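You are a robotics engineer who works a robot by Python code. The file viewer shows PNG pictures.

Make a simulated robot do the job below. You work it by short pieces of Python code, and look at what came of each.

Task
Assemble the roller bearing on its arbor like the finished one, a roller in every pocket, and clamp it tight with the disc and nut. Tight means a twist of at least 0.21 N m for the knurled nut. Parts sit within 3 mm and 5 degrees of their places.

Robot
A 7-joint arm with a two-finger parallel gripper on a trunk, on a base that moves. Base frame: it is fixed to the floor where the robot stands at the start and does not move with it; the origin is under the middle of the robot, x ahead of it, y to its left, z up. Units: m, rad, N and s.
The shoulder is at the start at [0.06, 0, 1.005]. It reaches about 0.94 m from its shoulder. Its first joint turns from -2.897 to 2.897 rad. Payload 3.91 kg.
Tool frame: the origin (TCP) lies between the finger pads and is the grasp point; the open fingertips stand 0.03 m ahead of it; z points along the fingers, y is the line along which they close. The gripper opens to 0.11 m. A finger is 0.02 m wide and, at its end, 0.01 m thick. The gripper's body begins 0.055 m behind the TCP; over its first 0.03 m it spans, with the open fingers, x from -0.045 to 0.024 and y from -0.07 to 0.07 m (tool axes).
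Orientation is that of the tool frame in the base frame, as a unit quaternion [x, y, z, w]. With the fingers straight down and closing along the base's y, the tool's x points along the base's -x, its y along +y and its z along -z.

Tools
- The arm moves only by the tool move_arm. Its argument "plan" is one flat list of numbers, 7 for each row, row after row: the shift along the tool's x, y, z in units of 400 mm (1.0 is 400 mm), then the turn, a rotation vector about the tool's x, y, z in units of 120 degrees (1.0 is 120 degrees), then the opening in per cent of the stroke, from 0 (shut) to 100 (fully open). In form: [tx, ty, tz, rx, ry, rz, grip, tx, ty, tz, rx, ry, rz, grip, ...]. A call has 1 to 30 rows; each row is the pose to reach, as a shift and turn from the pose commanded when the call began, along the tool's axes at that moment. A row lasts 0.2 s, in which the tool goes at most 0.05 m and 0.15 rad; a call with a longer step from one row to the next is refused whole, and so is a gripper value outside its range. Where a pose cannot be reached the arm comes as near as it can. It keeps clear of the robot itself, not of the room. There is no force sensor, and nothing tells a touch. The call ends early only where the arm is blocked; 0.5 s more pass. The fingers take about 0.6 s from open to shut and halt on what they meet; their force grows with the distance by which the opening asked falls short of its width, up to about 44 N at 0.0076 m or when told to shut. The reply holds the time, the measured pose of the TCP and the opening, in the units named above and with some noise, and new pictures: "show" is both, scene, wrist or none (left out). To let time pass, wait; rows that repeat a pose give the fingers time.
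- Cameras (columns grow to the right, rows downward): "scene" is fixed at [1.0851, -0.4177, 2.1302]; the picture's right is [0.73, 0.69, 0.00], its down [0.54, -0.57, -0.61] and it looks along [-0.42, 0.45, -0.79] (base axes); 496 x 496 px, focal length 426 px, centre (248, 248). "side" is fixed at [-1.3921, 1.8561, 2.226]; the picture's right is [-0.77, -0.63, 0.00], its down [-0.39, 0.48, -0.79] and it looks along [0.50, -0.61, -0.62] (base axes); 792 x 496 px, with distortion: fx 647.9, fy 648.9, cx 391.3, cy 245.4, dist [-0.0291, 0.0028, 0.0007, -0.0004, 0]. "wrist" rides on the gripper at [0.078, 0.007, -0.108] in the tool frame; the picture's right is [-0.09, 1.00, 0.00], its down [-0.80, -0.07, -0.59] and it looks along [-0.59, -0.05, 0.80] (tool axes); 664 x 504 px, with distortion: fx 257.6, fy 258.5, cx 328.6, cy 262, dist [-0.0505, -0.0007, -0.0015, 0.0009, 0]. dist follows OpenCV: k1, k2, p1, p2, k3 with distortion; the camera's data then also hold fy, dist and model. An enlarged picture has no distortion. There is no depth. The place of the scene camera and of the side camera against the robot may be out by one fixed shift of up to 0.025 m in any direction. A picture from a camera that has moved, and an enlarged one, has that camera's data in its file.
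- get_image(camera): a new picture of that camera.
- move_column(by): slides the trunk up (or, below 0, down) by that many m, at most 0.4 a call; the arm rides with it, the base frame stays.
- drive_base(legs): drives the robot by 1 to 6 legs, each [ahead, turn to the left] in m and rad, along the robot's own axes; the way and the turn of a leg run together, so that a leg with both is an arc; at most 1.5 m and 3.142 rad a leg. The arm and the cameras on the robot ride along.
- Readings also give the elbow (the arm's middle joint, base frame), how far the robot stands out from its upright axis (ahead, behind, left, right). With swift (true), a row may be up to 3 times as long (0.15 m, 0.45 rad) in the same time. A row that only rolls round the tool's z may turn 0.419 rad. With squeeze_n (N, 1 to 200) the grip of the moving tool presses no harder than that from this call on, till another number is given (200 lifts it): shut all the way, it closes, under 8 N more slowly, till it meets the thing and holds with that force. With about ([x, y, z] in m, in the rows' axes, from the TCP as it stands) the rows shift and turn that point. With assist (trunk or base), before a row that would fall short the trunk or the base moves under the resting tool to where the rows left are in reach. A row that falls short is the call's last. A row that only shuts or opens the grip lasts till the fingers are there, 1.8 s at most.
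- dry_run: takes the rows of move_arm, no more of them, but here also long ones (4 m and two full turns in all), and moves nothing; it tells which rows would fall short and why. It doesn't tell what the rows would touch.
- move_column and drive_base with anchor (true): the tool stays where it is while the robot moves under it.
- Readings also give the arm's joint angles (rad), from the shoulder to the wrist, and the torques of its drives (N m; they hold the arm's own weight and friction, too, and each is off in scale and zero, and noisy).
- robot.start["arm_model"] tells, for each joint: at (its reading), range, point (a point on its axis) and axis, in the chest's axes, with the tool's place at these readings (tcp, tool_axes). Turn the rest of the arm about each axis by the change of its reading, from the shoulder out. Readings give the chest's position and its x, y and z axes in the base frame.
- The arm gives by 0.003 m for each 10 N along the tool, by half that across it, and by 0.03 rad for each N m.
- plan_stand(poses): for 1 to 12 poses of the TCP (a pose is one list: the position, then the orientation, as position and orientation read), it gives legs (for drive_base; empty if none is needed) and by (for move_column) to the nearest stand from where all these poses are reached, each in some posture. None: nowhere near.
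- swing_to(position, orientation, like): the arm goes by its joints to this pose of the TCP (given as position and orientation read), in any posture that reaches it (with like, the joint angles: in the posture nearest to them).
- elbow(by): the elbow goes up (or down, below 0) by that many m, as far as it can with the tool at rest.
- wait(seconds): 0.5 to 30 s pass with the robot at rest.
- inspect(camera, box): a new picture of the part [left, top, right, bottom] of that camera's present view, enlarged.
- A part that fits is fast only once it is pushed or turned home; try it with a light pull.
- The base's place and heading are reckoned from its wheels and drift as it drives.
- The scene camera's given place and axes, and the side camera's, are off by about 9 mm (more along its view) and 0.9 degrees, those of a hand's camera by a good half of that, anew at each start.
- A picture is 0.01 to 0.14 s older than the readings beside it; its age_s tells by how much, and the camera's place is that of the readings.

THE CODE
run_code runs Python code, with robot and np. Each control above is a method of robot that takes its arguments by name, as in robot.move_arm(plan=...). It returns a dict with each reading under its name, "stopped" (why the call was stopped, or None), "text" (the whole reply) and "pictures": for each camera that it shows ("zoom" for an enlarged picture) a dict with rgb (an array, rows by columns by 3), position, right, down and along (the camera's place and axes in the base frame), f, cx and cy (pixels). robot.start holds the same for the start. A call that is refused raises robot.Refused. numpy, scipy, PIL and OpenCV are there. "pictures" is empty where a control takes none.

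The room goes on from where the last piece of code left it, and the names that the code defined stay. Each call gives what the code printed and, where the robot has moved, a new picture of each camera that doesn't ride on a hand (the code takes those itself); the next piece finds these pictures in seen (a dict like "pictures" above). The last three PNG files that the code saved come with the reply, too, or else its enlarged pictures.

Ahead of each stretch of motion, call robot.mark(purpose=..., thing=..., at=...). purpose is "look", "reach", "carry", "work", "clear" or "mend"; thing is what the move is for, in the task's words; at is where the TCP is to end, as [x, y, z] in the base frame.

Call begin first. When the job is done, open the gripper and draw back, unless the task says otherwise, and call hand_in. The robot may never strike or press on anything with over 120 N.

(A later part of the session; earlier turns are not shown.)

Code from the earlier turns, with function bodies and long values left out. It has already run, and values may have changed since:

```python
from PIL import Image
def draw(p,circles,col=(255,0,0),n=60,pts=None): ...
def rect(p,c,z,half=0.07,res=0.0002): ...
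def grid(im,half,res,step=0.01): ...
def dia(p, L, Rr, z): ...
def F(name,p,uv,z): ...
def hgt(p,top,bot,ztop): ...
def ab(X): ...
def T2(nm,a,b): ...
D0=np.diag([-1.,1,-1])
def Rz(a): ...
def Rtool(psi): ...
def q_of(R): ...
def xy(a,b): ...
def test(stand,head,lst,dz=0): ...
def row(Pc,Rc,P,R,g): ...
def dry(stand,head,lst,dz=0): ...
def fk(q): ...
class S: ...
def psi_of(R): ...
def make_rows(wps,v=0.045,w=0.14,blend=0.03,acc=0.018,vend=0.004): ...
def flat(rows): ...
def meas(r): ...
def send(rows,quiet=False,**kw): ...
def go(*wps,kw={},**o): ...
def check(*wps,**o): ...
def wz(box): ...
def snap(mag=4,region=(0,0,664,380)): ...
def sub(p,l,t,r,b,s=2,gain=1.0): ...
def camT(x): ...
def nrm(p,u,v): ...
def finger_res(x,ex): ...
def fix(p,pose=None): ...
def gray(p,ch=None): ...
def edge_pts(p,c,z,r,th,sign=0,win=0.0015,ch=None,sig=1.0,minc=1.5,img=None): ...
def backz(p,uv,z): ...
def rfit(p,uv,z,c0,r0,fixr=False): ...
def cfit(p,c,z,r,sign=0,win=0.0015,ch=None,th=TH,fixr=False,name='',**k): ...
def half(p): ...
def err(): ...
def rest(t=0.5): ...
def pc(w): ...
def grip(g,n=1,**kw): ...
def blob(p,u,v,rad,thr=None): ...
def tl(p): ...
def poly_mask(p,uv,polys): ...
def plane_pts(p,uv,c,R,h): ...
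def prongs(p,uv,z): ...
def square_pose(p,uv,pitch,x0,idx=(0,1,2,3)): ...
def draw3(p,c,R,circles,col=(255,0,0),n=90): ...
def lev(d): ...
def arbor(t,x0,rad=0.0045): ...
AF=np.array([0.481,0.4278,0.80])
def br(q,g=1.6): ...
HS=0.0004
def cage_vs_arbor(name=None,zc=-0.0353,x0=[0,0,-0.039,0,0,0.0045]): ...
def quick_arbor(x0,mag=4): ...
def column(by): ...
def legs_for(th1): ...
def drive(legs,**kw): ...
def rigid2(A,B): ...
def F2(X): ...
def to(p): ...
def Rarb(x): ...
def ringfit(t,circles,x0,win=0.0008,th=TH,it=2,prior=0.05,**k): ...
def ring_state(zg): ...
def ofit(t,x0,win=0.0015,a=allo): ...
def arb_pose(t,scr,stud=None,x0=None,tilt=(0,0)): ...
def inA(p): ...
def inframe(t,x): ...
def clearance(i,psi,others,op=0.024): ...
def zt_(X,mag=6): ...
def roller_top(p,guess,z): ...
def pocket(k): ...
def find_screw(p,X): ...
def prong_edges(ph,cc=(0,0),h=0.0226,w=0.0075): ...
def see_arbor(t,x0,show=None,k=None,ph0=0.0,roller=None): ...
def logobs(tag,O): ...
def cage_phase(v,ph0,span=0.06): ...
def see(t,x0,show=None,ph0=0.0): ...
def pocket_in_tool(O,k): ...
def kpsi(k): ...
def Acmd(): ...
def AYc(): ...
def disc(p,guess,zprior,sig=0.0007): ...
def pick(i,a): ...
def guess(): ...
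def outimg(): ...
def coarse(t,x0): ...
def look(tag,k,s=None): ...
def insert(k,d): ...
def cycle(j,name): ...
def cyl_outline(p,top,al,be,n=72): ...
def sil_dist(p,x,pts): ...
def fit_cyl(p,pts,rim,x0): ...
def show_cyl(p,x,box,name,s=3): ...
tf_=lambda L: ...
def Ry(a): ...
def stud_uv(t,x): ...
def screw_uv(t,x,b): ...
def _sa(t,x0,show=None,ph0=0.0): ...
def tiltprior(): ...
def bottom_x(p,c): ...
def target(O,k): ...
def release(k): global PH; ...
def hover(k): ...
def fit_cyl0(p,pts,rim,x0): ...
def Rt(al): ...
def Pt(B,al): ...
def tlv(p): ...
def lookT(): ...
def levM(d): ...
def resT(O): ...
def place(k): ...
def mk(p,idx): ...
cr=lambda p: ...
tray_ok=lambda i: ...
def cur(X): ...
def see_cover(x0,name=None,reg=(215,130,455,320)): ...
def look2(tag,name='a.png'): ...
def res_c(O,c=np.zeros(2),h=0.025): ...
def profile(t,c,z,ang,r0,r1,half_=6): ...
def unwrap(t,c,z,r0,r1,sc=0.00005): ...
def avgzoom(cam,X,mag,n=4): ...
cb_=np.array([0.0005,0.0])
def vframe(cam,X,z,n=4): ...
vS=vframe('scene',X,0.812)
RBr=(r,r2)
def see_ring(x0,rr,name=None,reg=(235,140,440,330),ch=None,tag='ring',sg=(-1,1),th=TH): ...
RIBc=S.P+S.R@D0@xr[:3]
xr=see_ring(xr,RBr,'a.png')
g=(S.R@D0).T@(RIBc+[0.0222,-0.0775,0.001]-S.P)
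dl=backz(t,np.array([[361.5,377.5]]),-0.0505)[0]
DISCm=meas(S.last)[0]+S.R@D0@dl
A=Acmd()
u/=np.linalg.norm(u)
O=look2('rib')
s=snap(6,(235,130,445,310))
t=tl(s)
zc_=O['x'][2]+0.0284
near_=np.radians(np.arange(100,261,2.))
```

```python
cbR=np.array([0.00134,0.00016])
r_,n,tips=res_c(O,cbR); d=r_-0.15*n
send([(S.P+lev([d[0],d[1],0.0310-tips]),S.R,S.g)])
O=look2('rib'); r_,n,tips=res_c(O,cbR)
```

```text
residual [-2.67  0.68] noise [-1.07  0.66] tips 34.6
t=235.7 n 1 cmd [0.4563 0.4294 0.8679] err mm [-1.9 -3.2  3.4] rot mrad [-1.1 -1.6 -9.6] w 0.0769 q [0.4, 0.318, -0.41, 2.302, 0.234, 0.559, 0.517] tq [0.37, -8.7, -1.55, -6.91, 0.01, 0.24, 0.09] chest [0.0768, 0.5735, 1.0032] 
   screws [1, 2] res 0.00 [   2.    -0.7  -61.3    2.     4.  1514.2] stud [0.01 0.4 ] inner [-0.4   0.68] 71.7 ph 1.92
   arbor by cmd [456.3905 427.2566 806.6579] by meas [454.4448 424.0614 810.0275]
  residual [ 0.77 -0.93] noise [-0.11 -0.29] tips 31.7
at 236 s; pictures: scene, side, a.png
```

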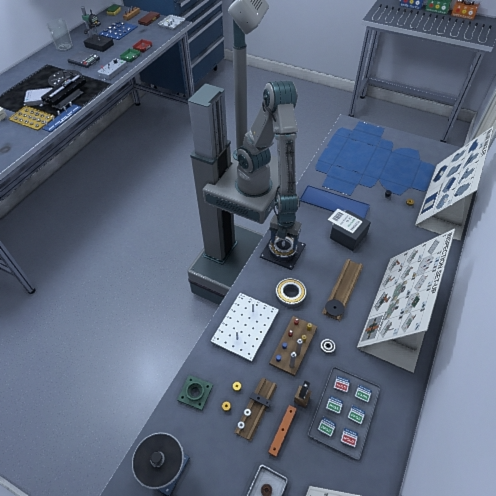

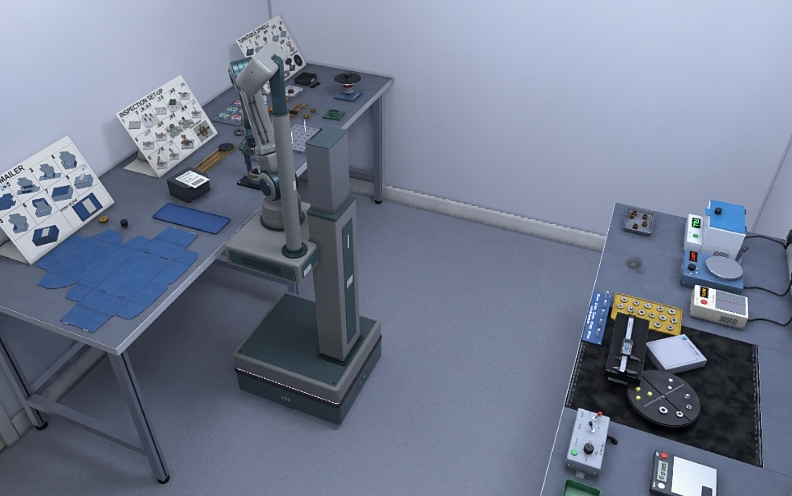

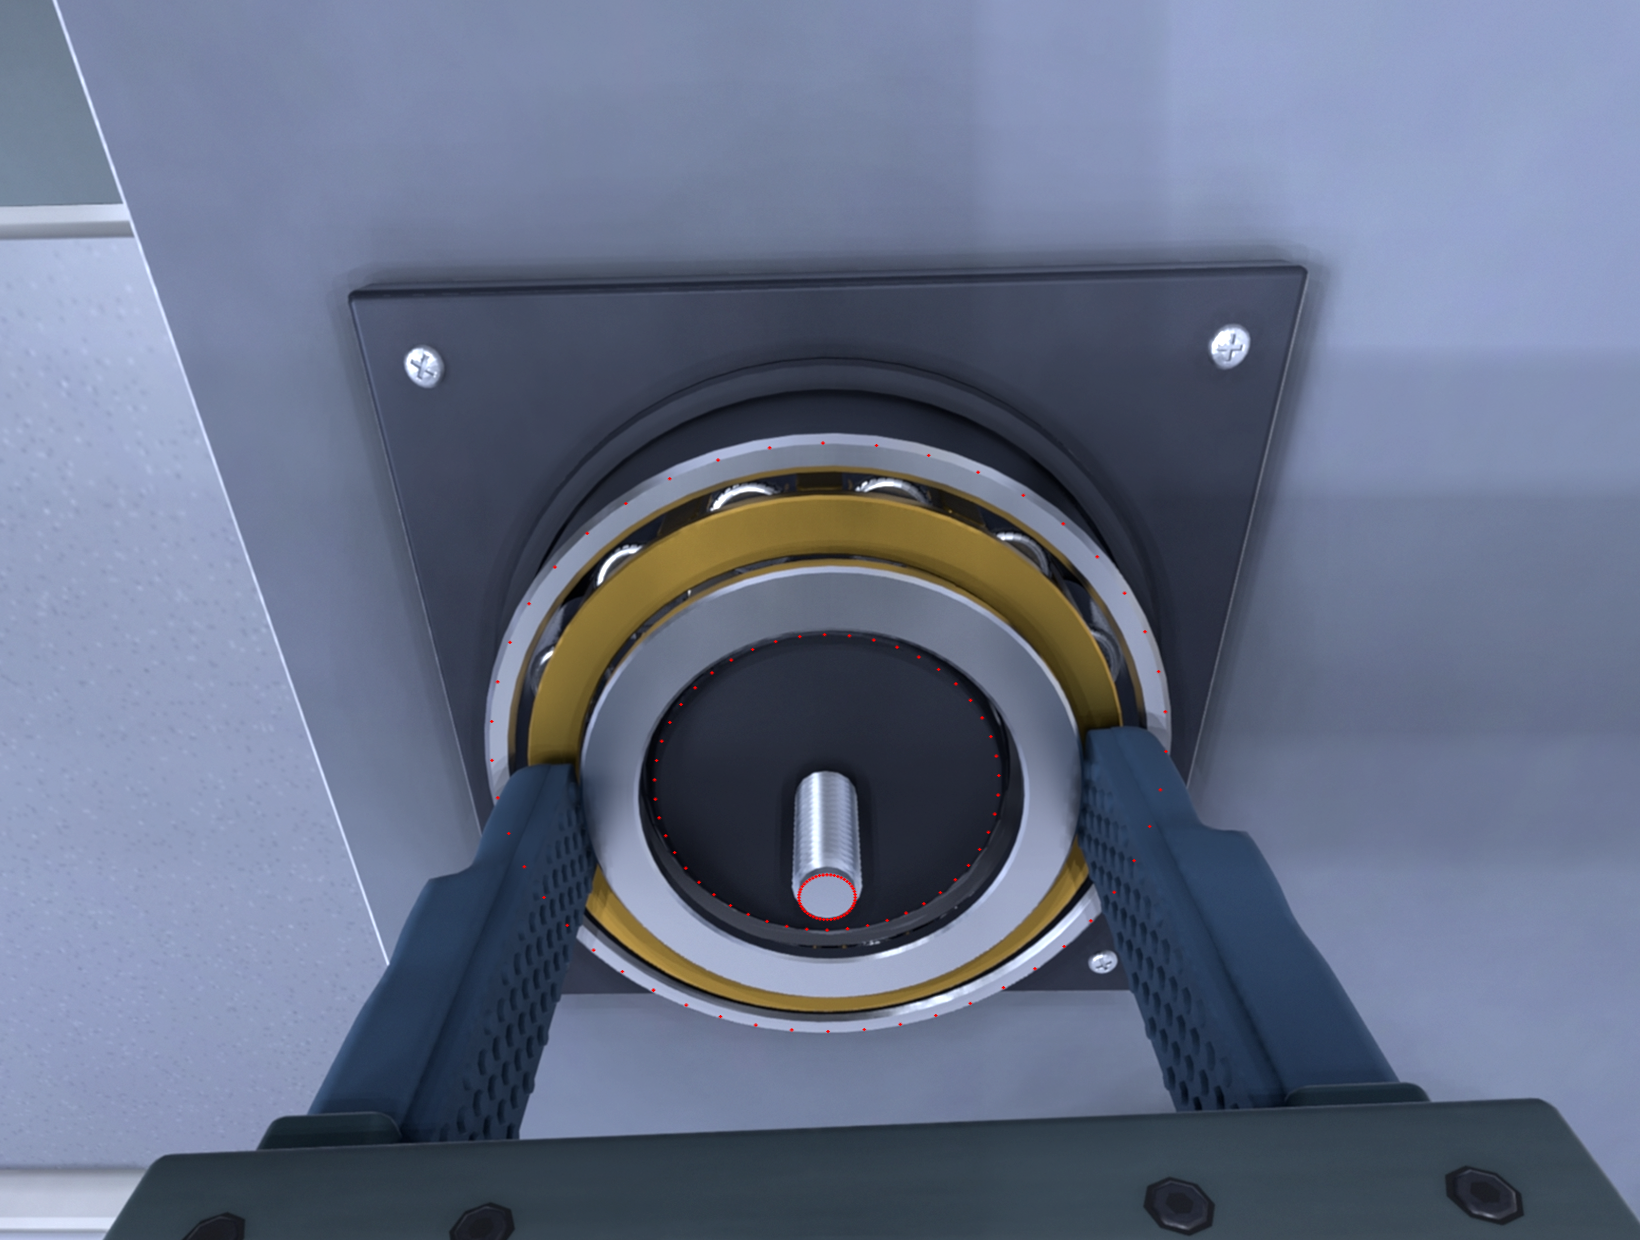

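```python
d=r_-0.15*n
send([(S.P+lev([d[0],d[1],0.0308-tips]),S.R,S.g)])
O=look2('rib'); r_,n,tips=res_c(O,cbR)
```

```text
t=236.2 n 1 cmd [0.4558 0.4283 0.8671] err mm [-3.5 -3.   2.7] rot mrad [-1.1 -1.6 -9.6] w 0.0769 q [0.407, 0.319, -0.41, 2.304, 0.236, 0.555, 0.51] tq [0.75, -8.16, -1.04, -7.04, 0.17, 0.06, 0.04] chest [0.0768, 0.5734, 1.0032] 
   screws [1, 2, 3] res 0.63 [   1.2    1.4  -60.5   -0.5    7.5 1513.9] stud [-0.05  0.39] inner [-0.35  0.31] 71.5 ph 1.90
   arbor by cmd [457.5851 427.7159 806.6063] by meas [454.0865 424.6753 809.3484]
  residual [0.07 1.3 ] noise [-0.09  0.82] tips 30.9
at 236 s; pictures: scene, side, a.png
```

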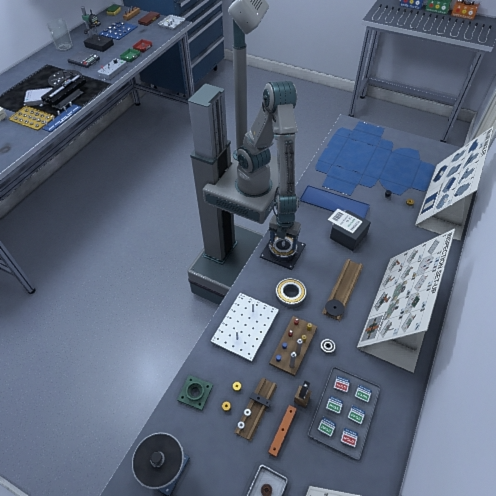

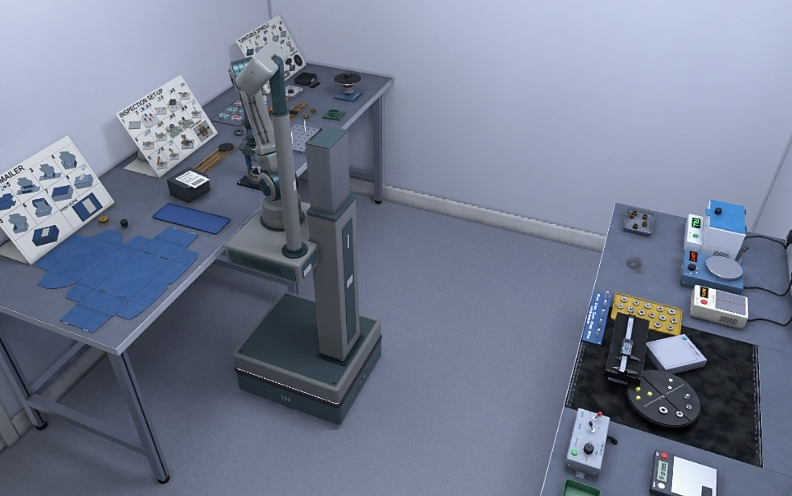

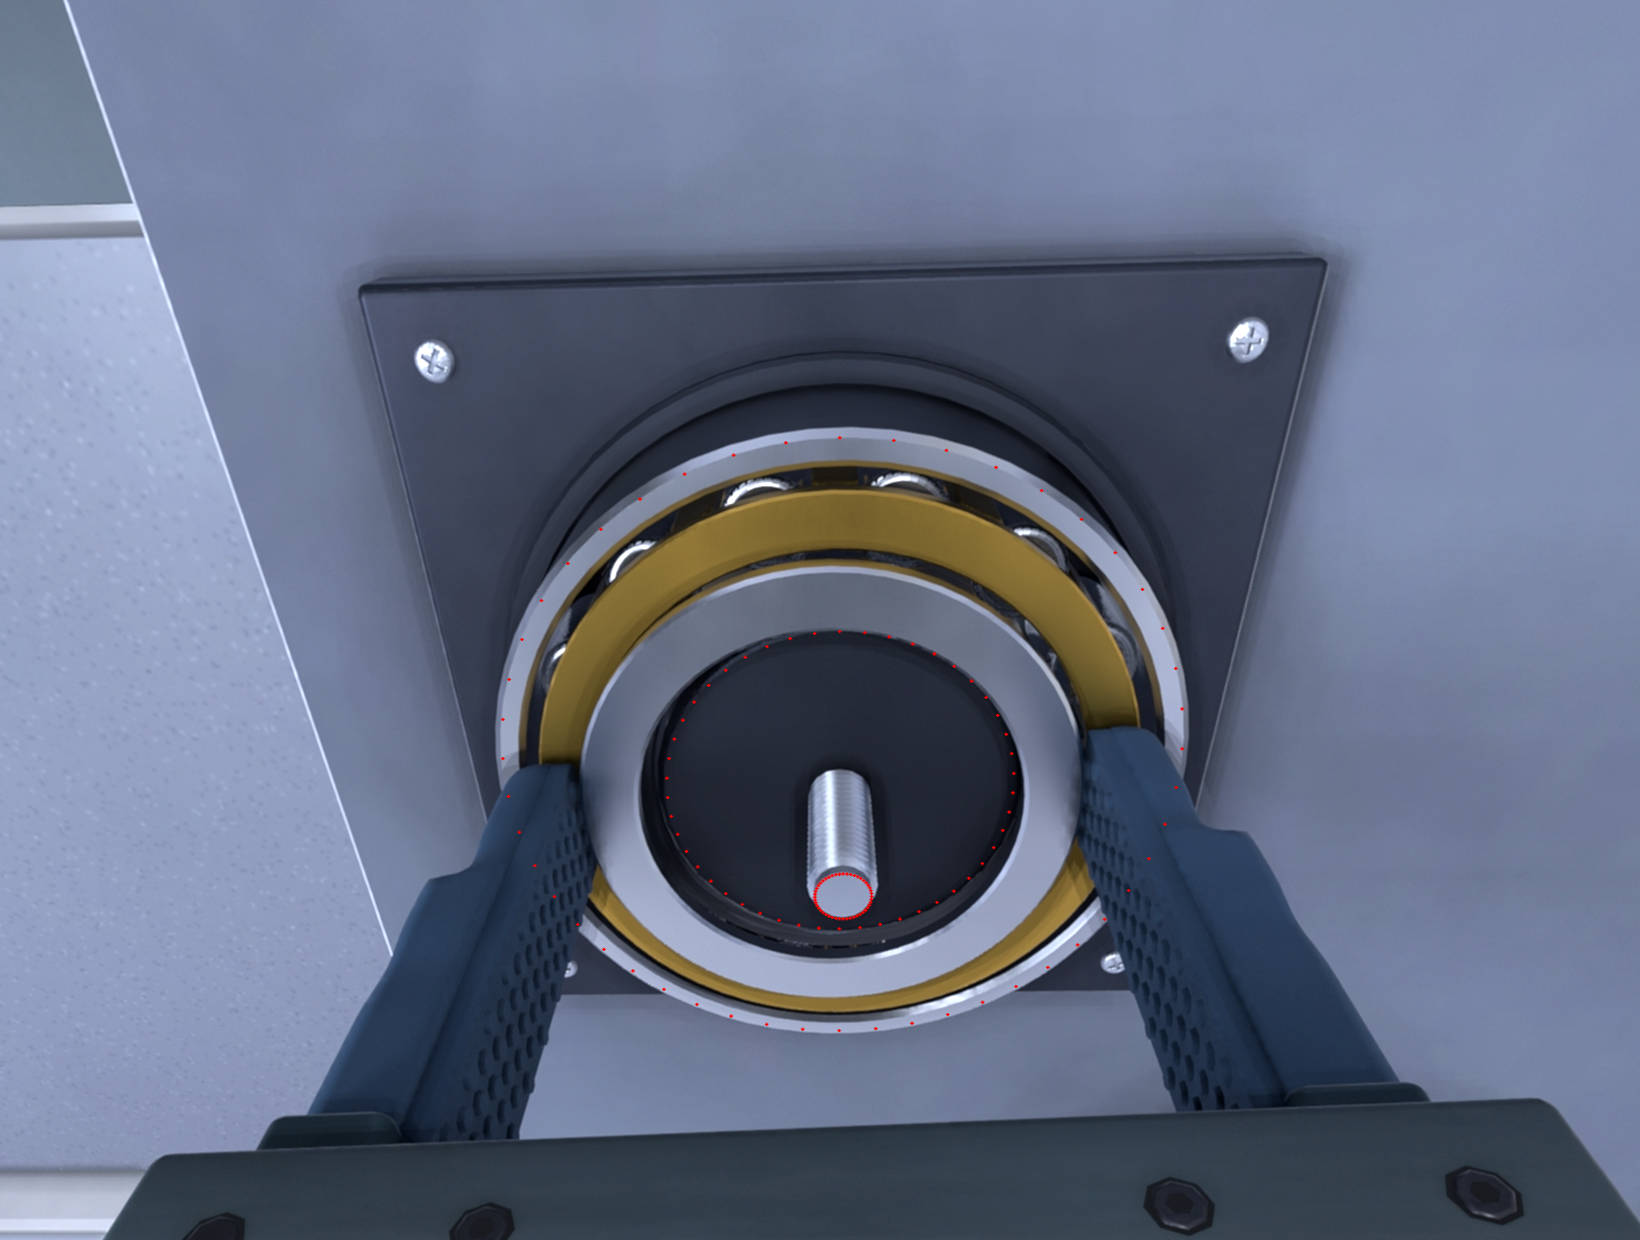

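```python
d=r_-0.4*n
send([(S.P+lev([d[0],d[1],0.0001]),S.R,S.g)])
O=look2('rib'); r_,n,tips=res_c(O,cbR)
```

```text
t=236.8 n 1 cmd [0.4567 0.4286 0.8672] err mm [-2.1 -3.9  3.4] rot mrad [-1.1 -1.6 -9.6] w 0.0769 q [0.407, 0.321, -0.408, 2.3, 0.237, 0.555, 0.51] tq [0.37, -8.34, -1.16, -7.33, 0.09, 0.17, 0.11] chest [0.0769, 0.5734, 1.0032] 
   screws [1, 2] res 0.00 [   0.7   -0.1  -59.9    2.     4.  1514.4] stud [0.04 0.39] inner [-0.3   0.29] 71.0 ph 1.66
   arbor by cmd [456.8459 427.8971 807.2245] by meas [454.7045 424.01   810.6666]
  residual [-0.56 -0.36] noise [-0.45  0.17] tips 30.3
at 237 s; pictures: scene, side, a.png
```

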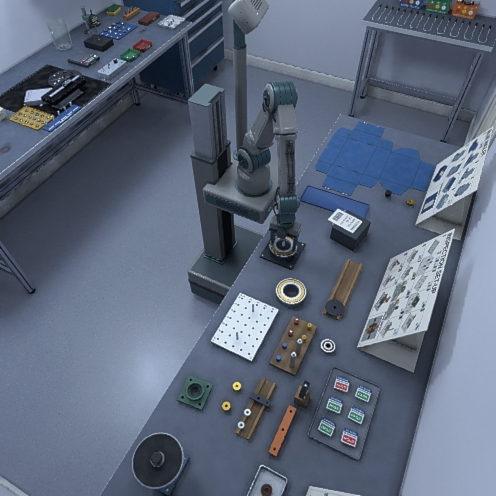

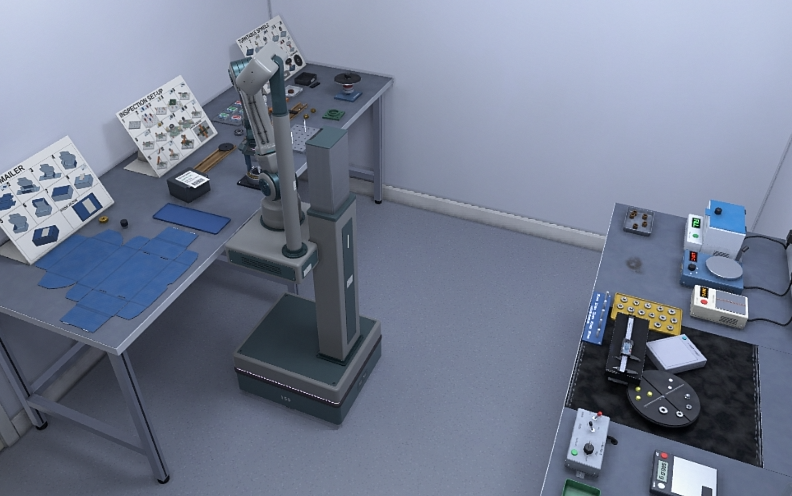

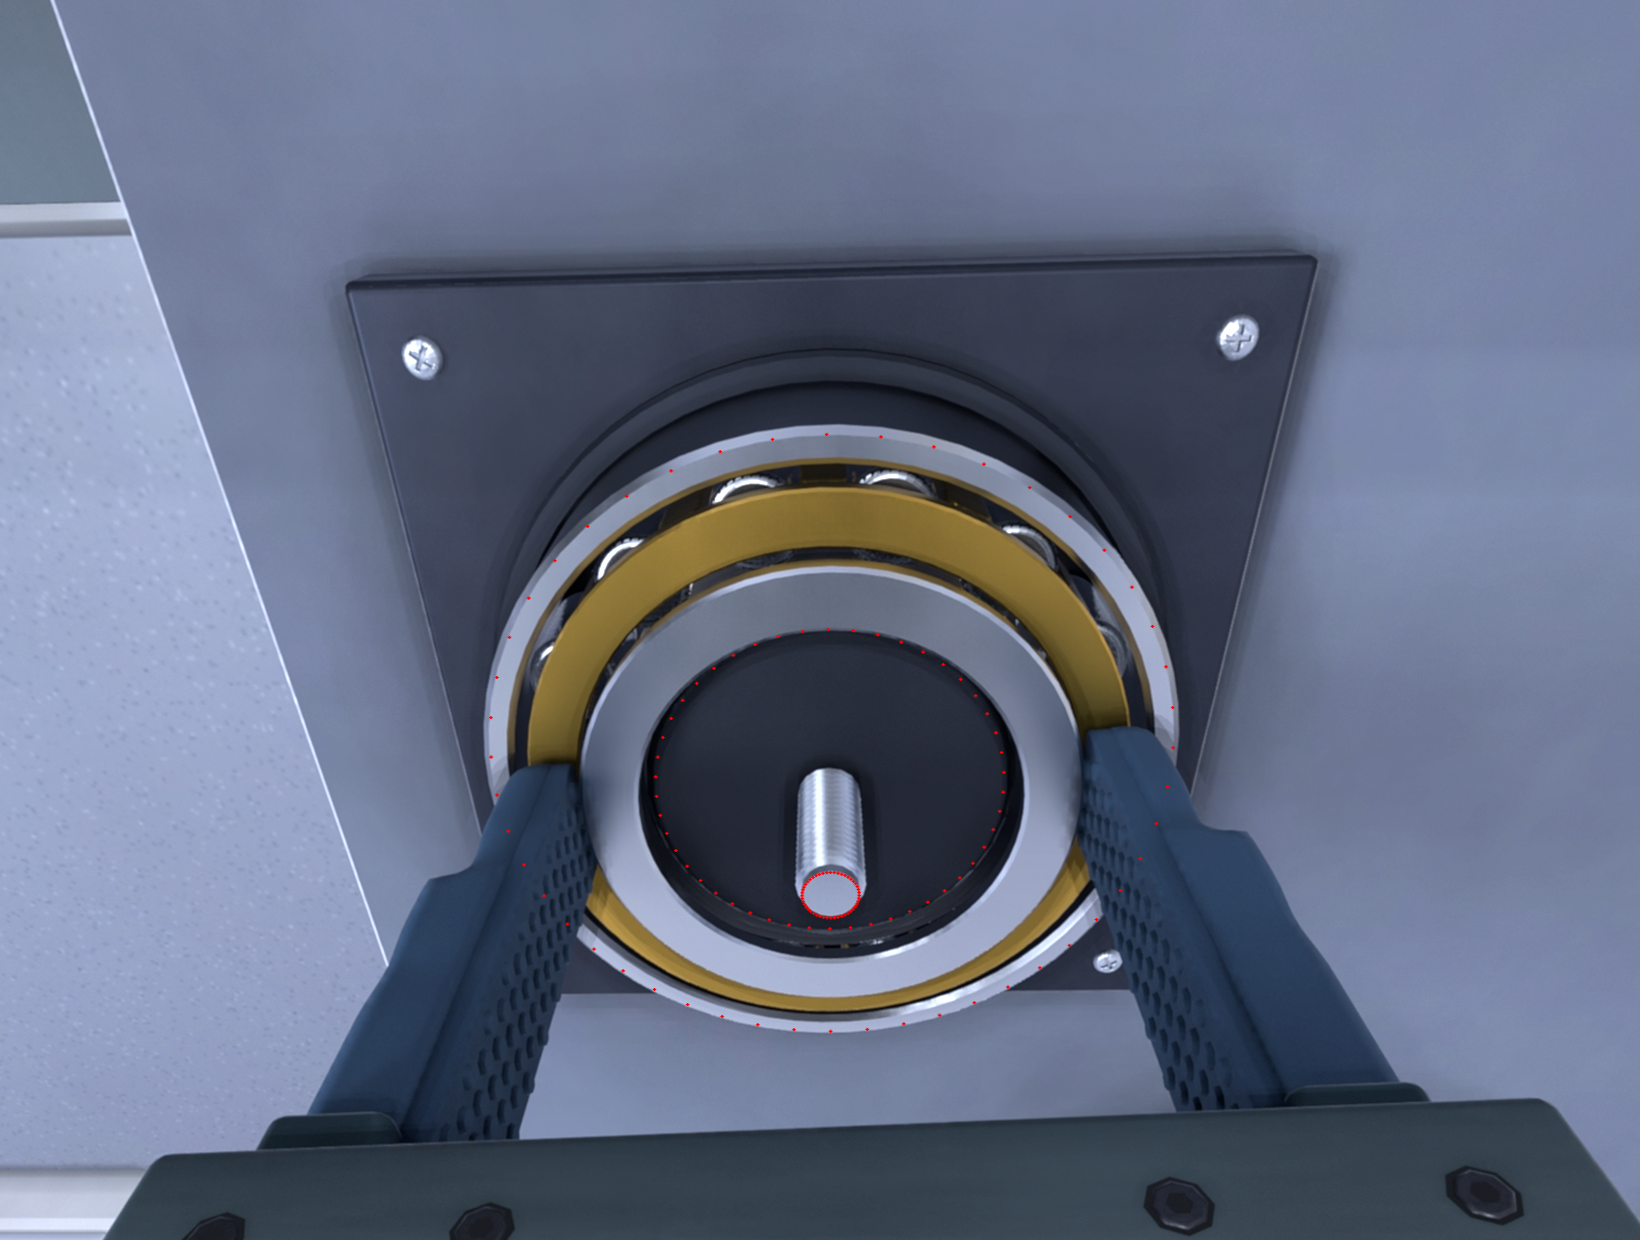

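```python
s=snap(6,(235,130,445,310)); t=tl(s); zc_=O['x'][2]+0.0284
vA=vframe('scene',AF,0.822)
Image.fromarray(np.vstack([unwrap(t,[0,0],zc_,0.037,0.049),unwrap(vA,[0,0],0,0.037,0.049),unwrap(vA,[0,0],0.0044,0.027,0.041)])).save('a.png')
c,r,_=cfit(t,[0,0],zc_,0.0473,-1,0.001,ch='brass',name='cover out'); c,r,_=cfit(t,c,zc_,0.0393,1,0.001,ch='brass',th=near_,name='cover in')
```

```text
cover c [0.4802 0.4264] D 94.56 med 0.07 n 109
125.62380422062883 51.560970144223745
cover out c [-0.0004 -0.0004] D 94.25 med 0.04 n 153
cover in c [-0.0003 -0.0005] D 78.79 med 0.03 n 81
at 237 s; pictures: a.png
```

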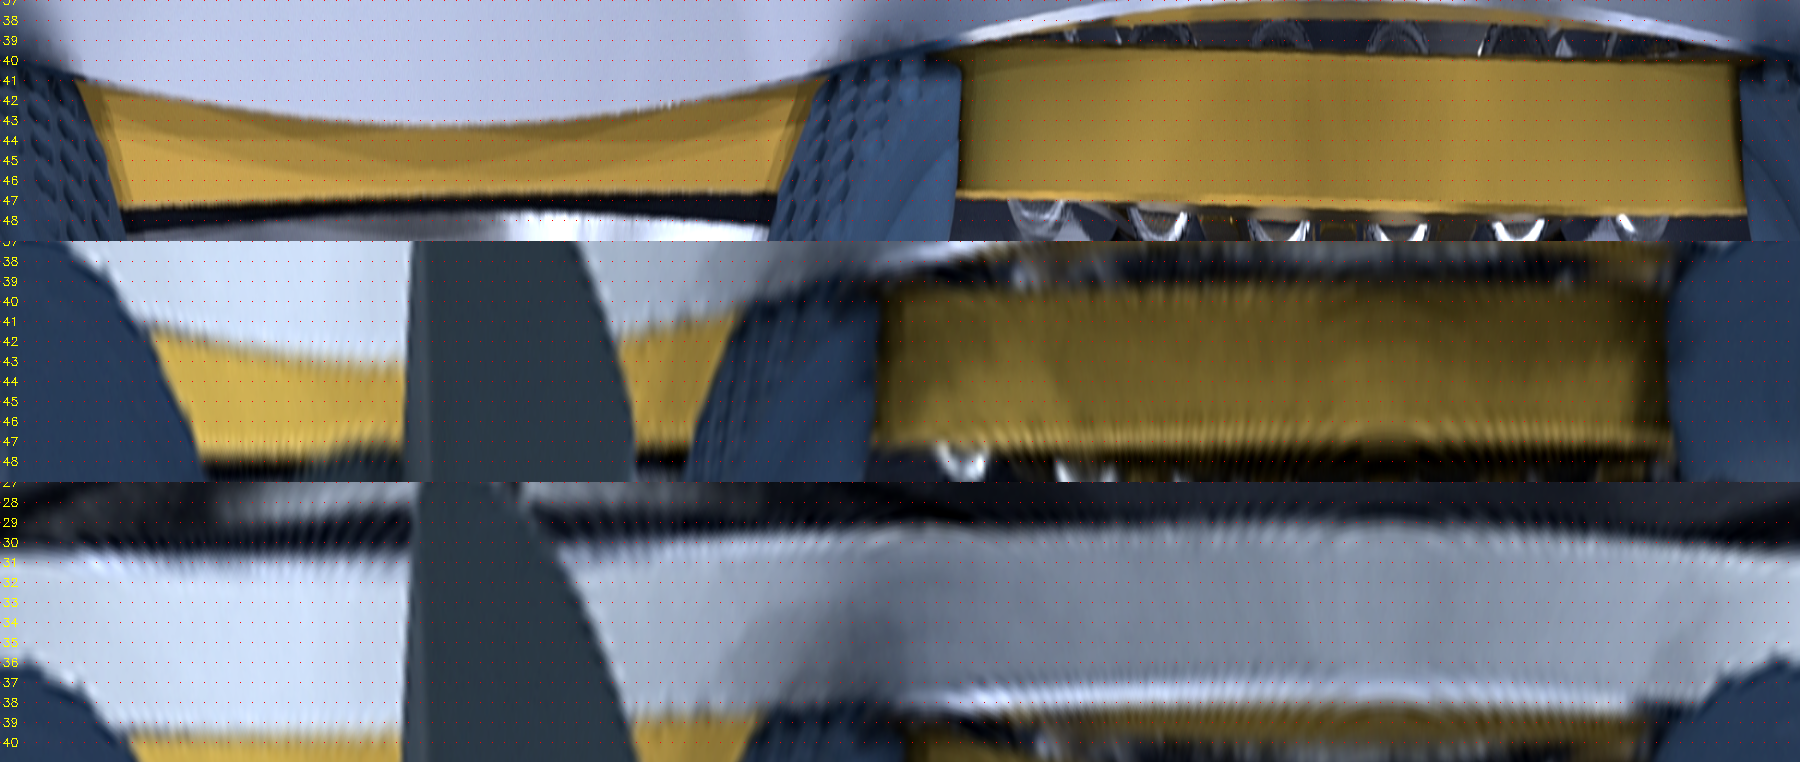

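```python
robot.mark(purpose='clear',thing='rib ring',at=[float(S.P[0]),float(S.P[1]),0.912])
grip(pc(0.086))
O=look2('rel'); xr=see_ring([0.0003,0,-0.032],RBr,'b.png'); xc=see_cover([0,0,-0.032])
```

```text
t=237.1 n 1 cmd [0.4567 0.4286 0.8672] err mm [-2.1 -3.9  3.4] rot mrad [-1.1 -1.6 -9.6] w 0.0862 q [0.407, 0.323, -0.408, 2.3, 0.237, 0.555, 0.51] tq [0.69, -8.29, -1.27, -7.08, 0.1, 0.14, 0.09] chest [0.0768, 0.5735, 1.0032] 
   screws [0, 1, 2, 3] res 0.31 [   0.7   -0.2  -60.1    0.9    7.8 1514.1] stud [-0.03  0.39] inner [-2595.28  7987.45] 16865.3 ph 0.77
   arbor by cmd [456.7969 427.8798 807.0256] by meas [454.6555 423.9927 810.4677]
  ring [  1.03  -0.21 -34.09   0.92   5.33] med 0.06
  cover [  0.11  -0.49 -32.2   -0.11   2.09] med 0.05
at 237 s; pictures: scene, side, a.png, b.png
```

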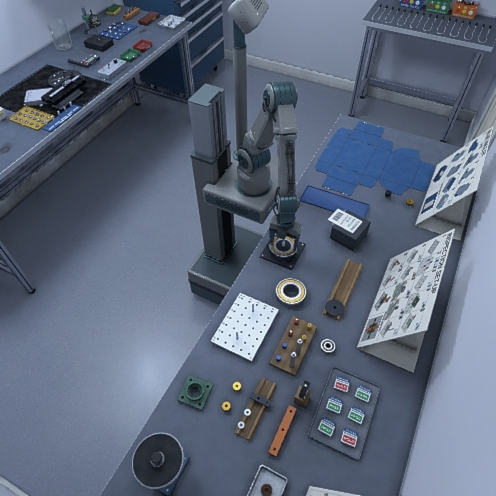

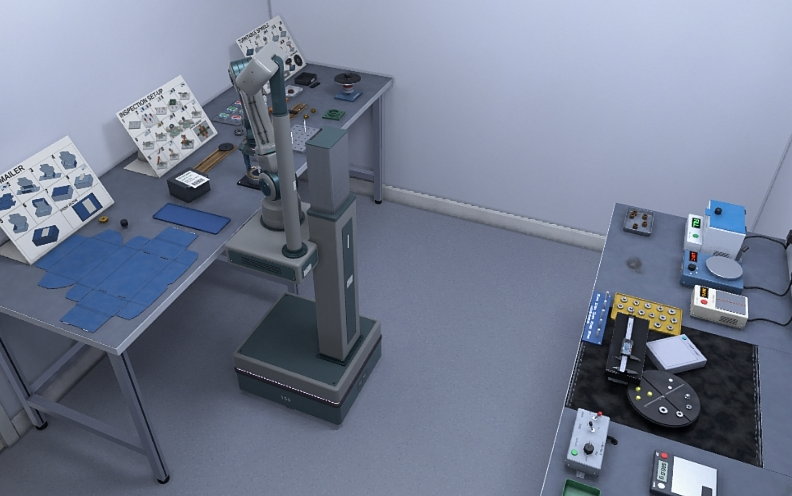

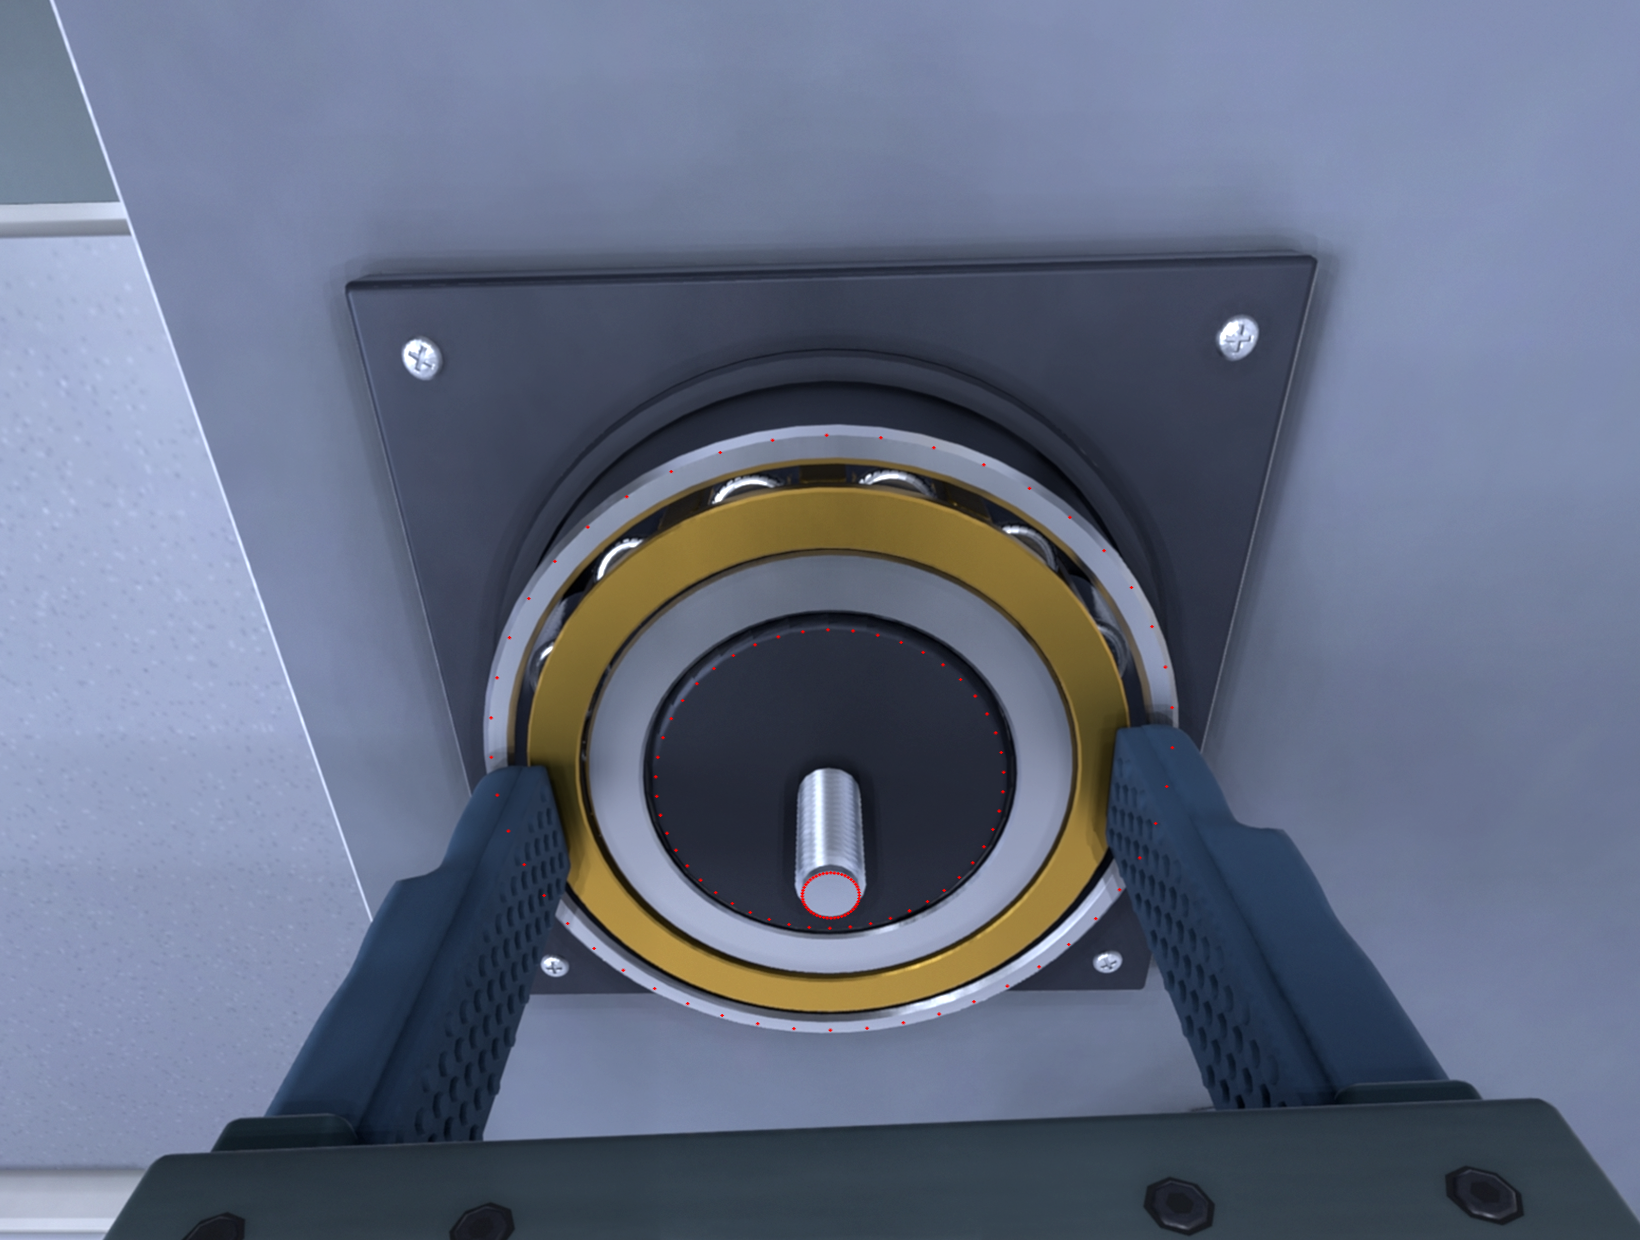

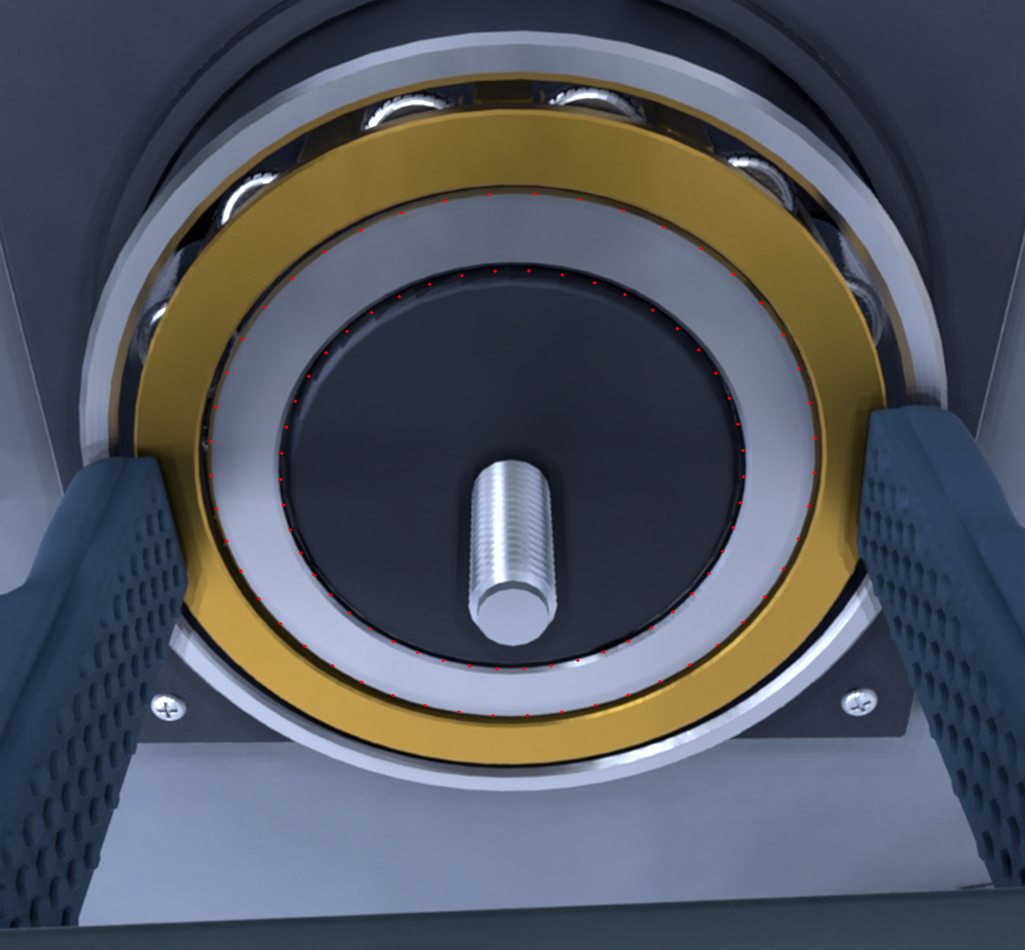

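```python
s=snap(6,(235,130,445,310)); t=tl(s); TT2=t
vA=vframe('scene',AF,0.822)
Image.fromarray(np.vstack([unwrap(t,[0.0001,-0.0005],-0.0318,0.026,0.057),unwrap(vA,[0,0],0,0.027,0.058,0.0001),unwrap(vS,[0,0],0,0.027,0.058,0.0001)])).save('a.png')
```

```text
cover c [0.4802 0.4263] D 94.41 med 0.10 n 120
125.62692455490654 51.56208643596382
at 237 s; pictures: a.png
```

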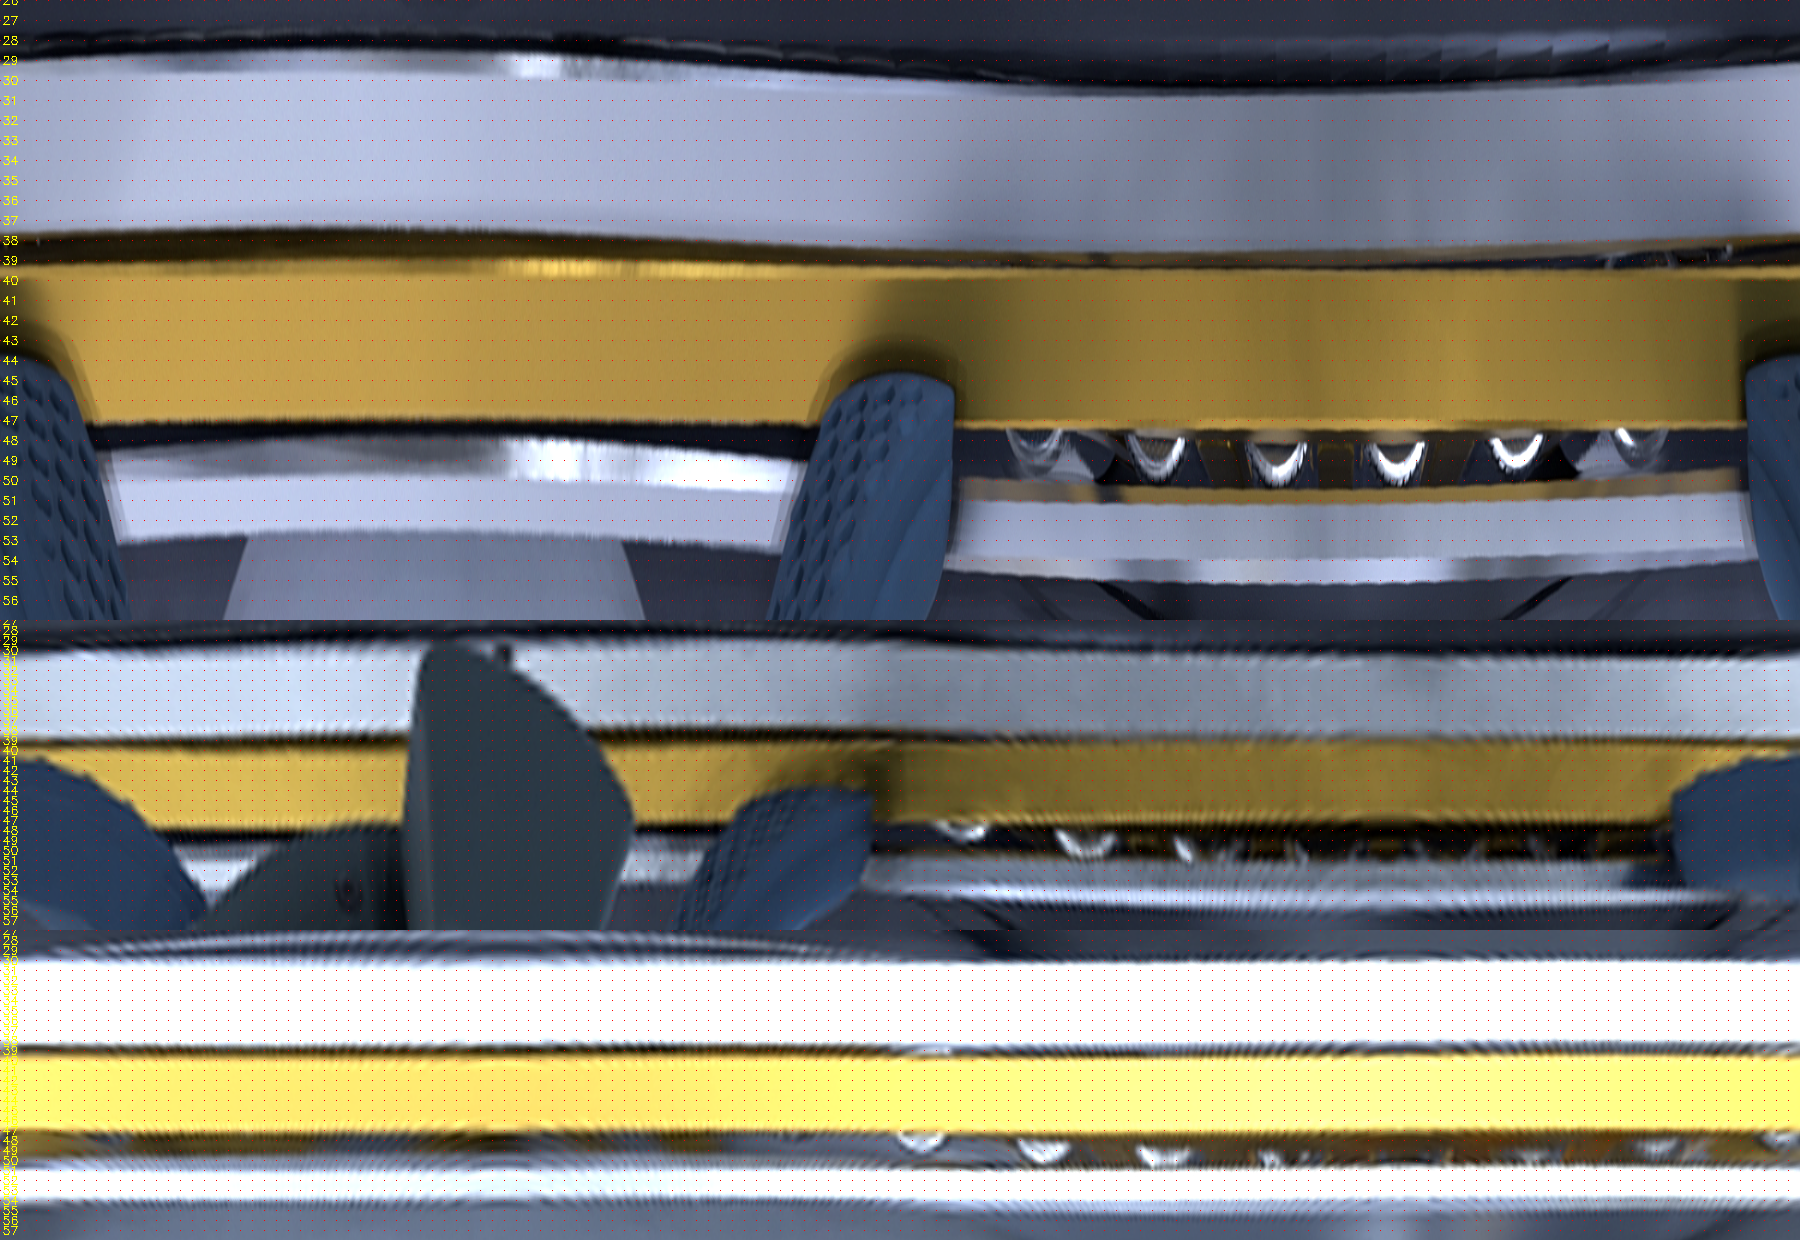

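```python
robot.mark(purpose='work',thing='cage cover',at=[float(S.P[0]),float(S.P[1]),0.867])
Pp=S.P.copy(); tq0=np.array(S.last['joint torques'])
send([(Pp+[0,0,-0.0005],S.R,pc(0.0795)),(Pp+[0,0,-0.004],S.R,pc(0.0795)),(Pp+[0,0,-0.008],S.R,pc(0.0795))])
print(np.array(S.last['joint torques'])-tq0)
O=look2('rel'); xc=see_cover([0,0,-0.030]); print('cover above screws %.2f'%((xc[2]-O['x'][2])*1e3))
```

```text
t=238.2 n 3 cmd [0.4567 0.4286 0.8592] err mm [-3.5 -2.2  8.8] rot mrad [-1.1 -1.6 -9.6] w 0.079 q [0.41, 0.33, -0.405, 2.302, 0.244, 0.546, 0.504] tq [0.84, -2.98, -0.73, -2.4, 0.03, -0.64, 0.04] chest [0.0735, 0.5741, 1.004] 
[ 0.15  5.31  0.54  4.68 -0.07 -0.78 -0.05]
   screws [1, 2, 3] res 0.39 [   1.4    0.5  -57.9    0.5    8.9 1514.5] stud [-0.03  0.41] inner [-0.47  1.55] 71.6 ph 2.24
   arbor by cmd [457.686  427.4375 801.2624] by meas [454.1446 425.2504 810.1045]
  cover [  0.8    0.43 -31.09   0.19   4.18] med 0.05
cover above screws 26.80
at 238 s; pictures: scene, side, a.png
```

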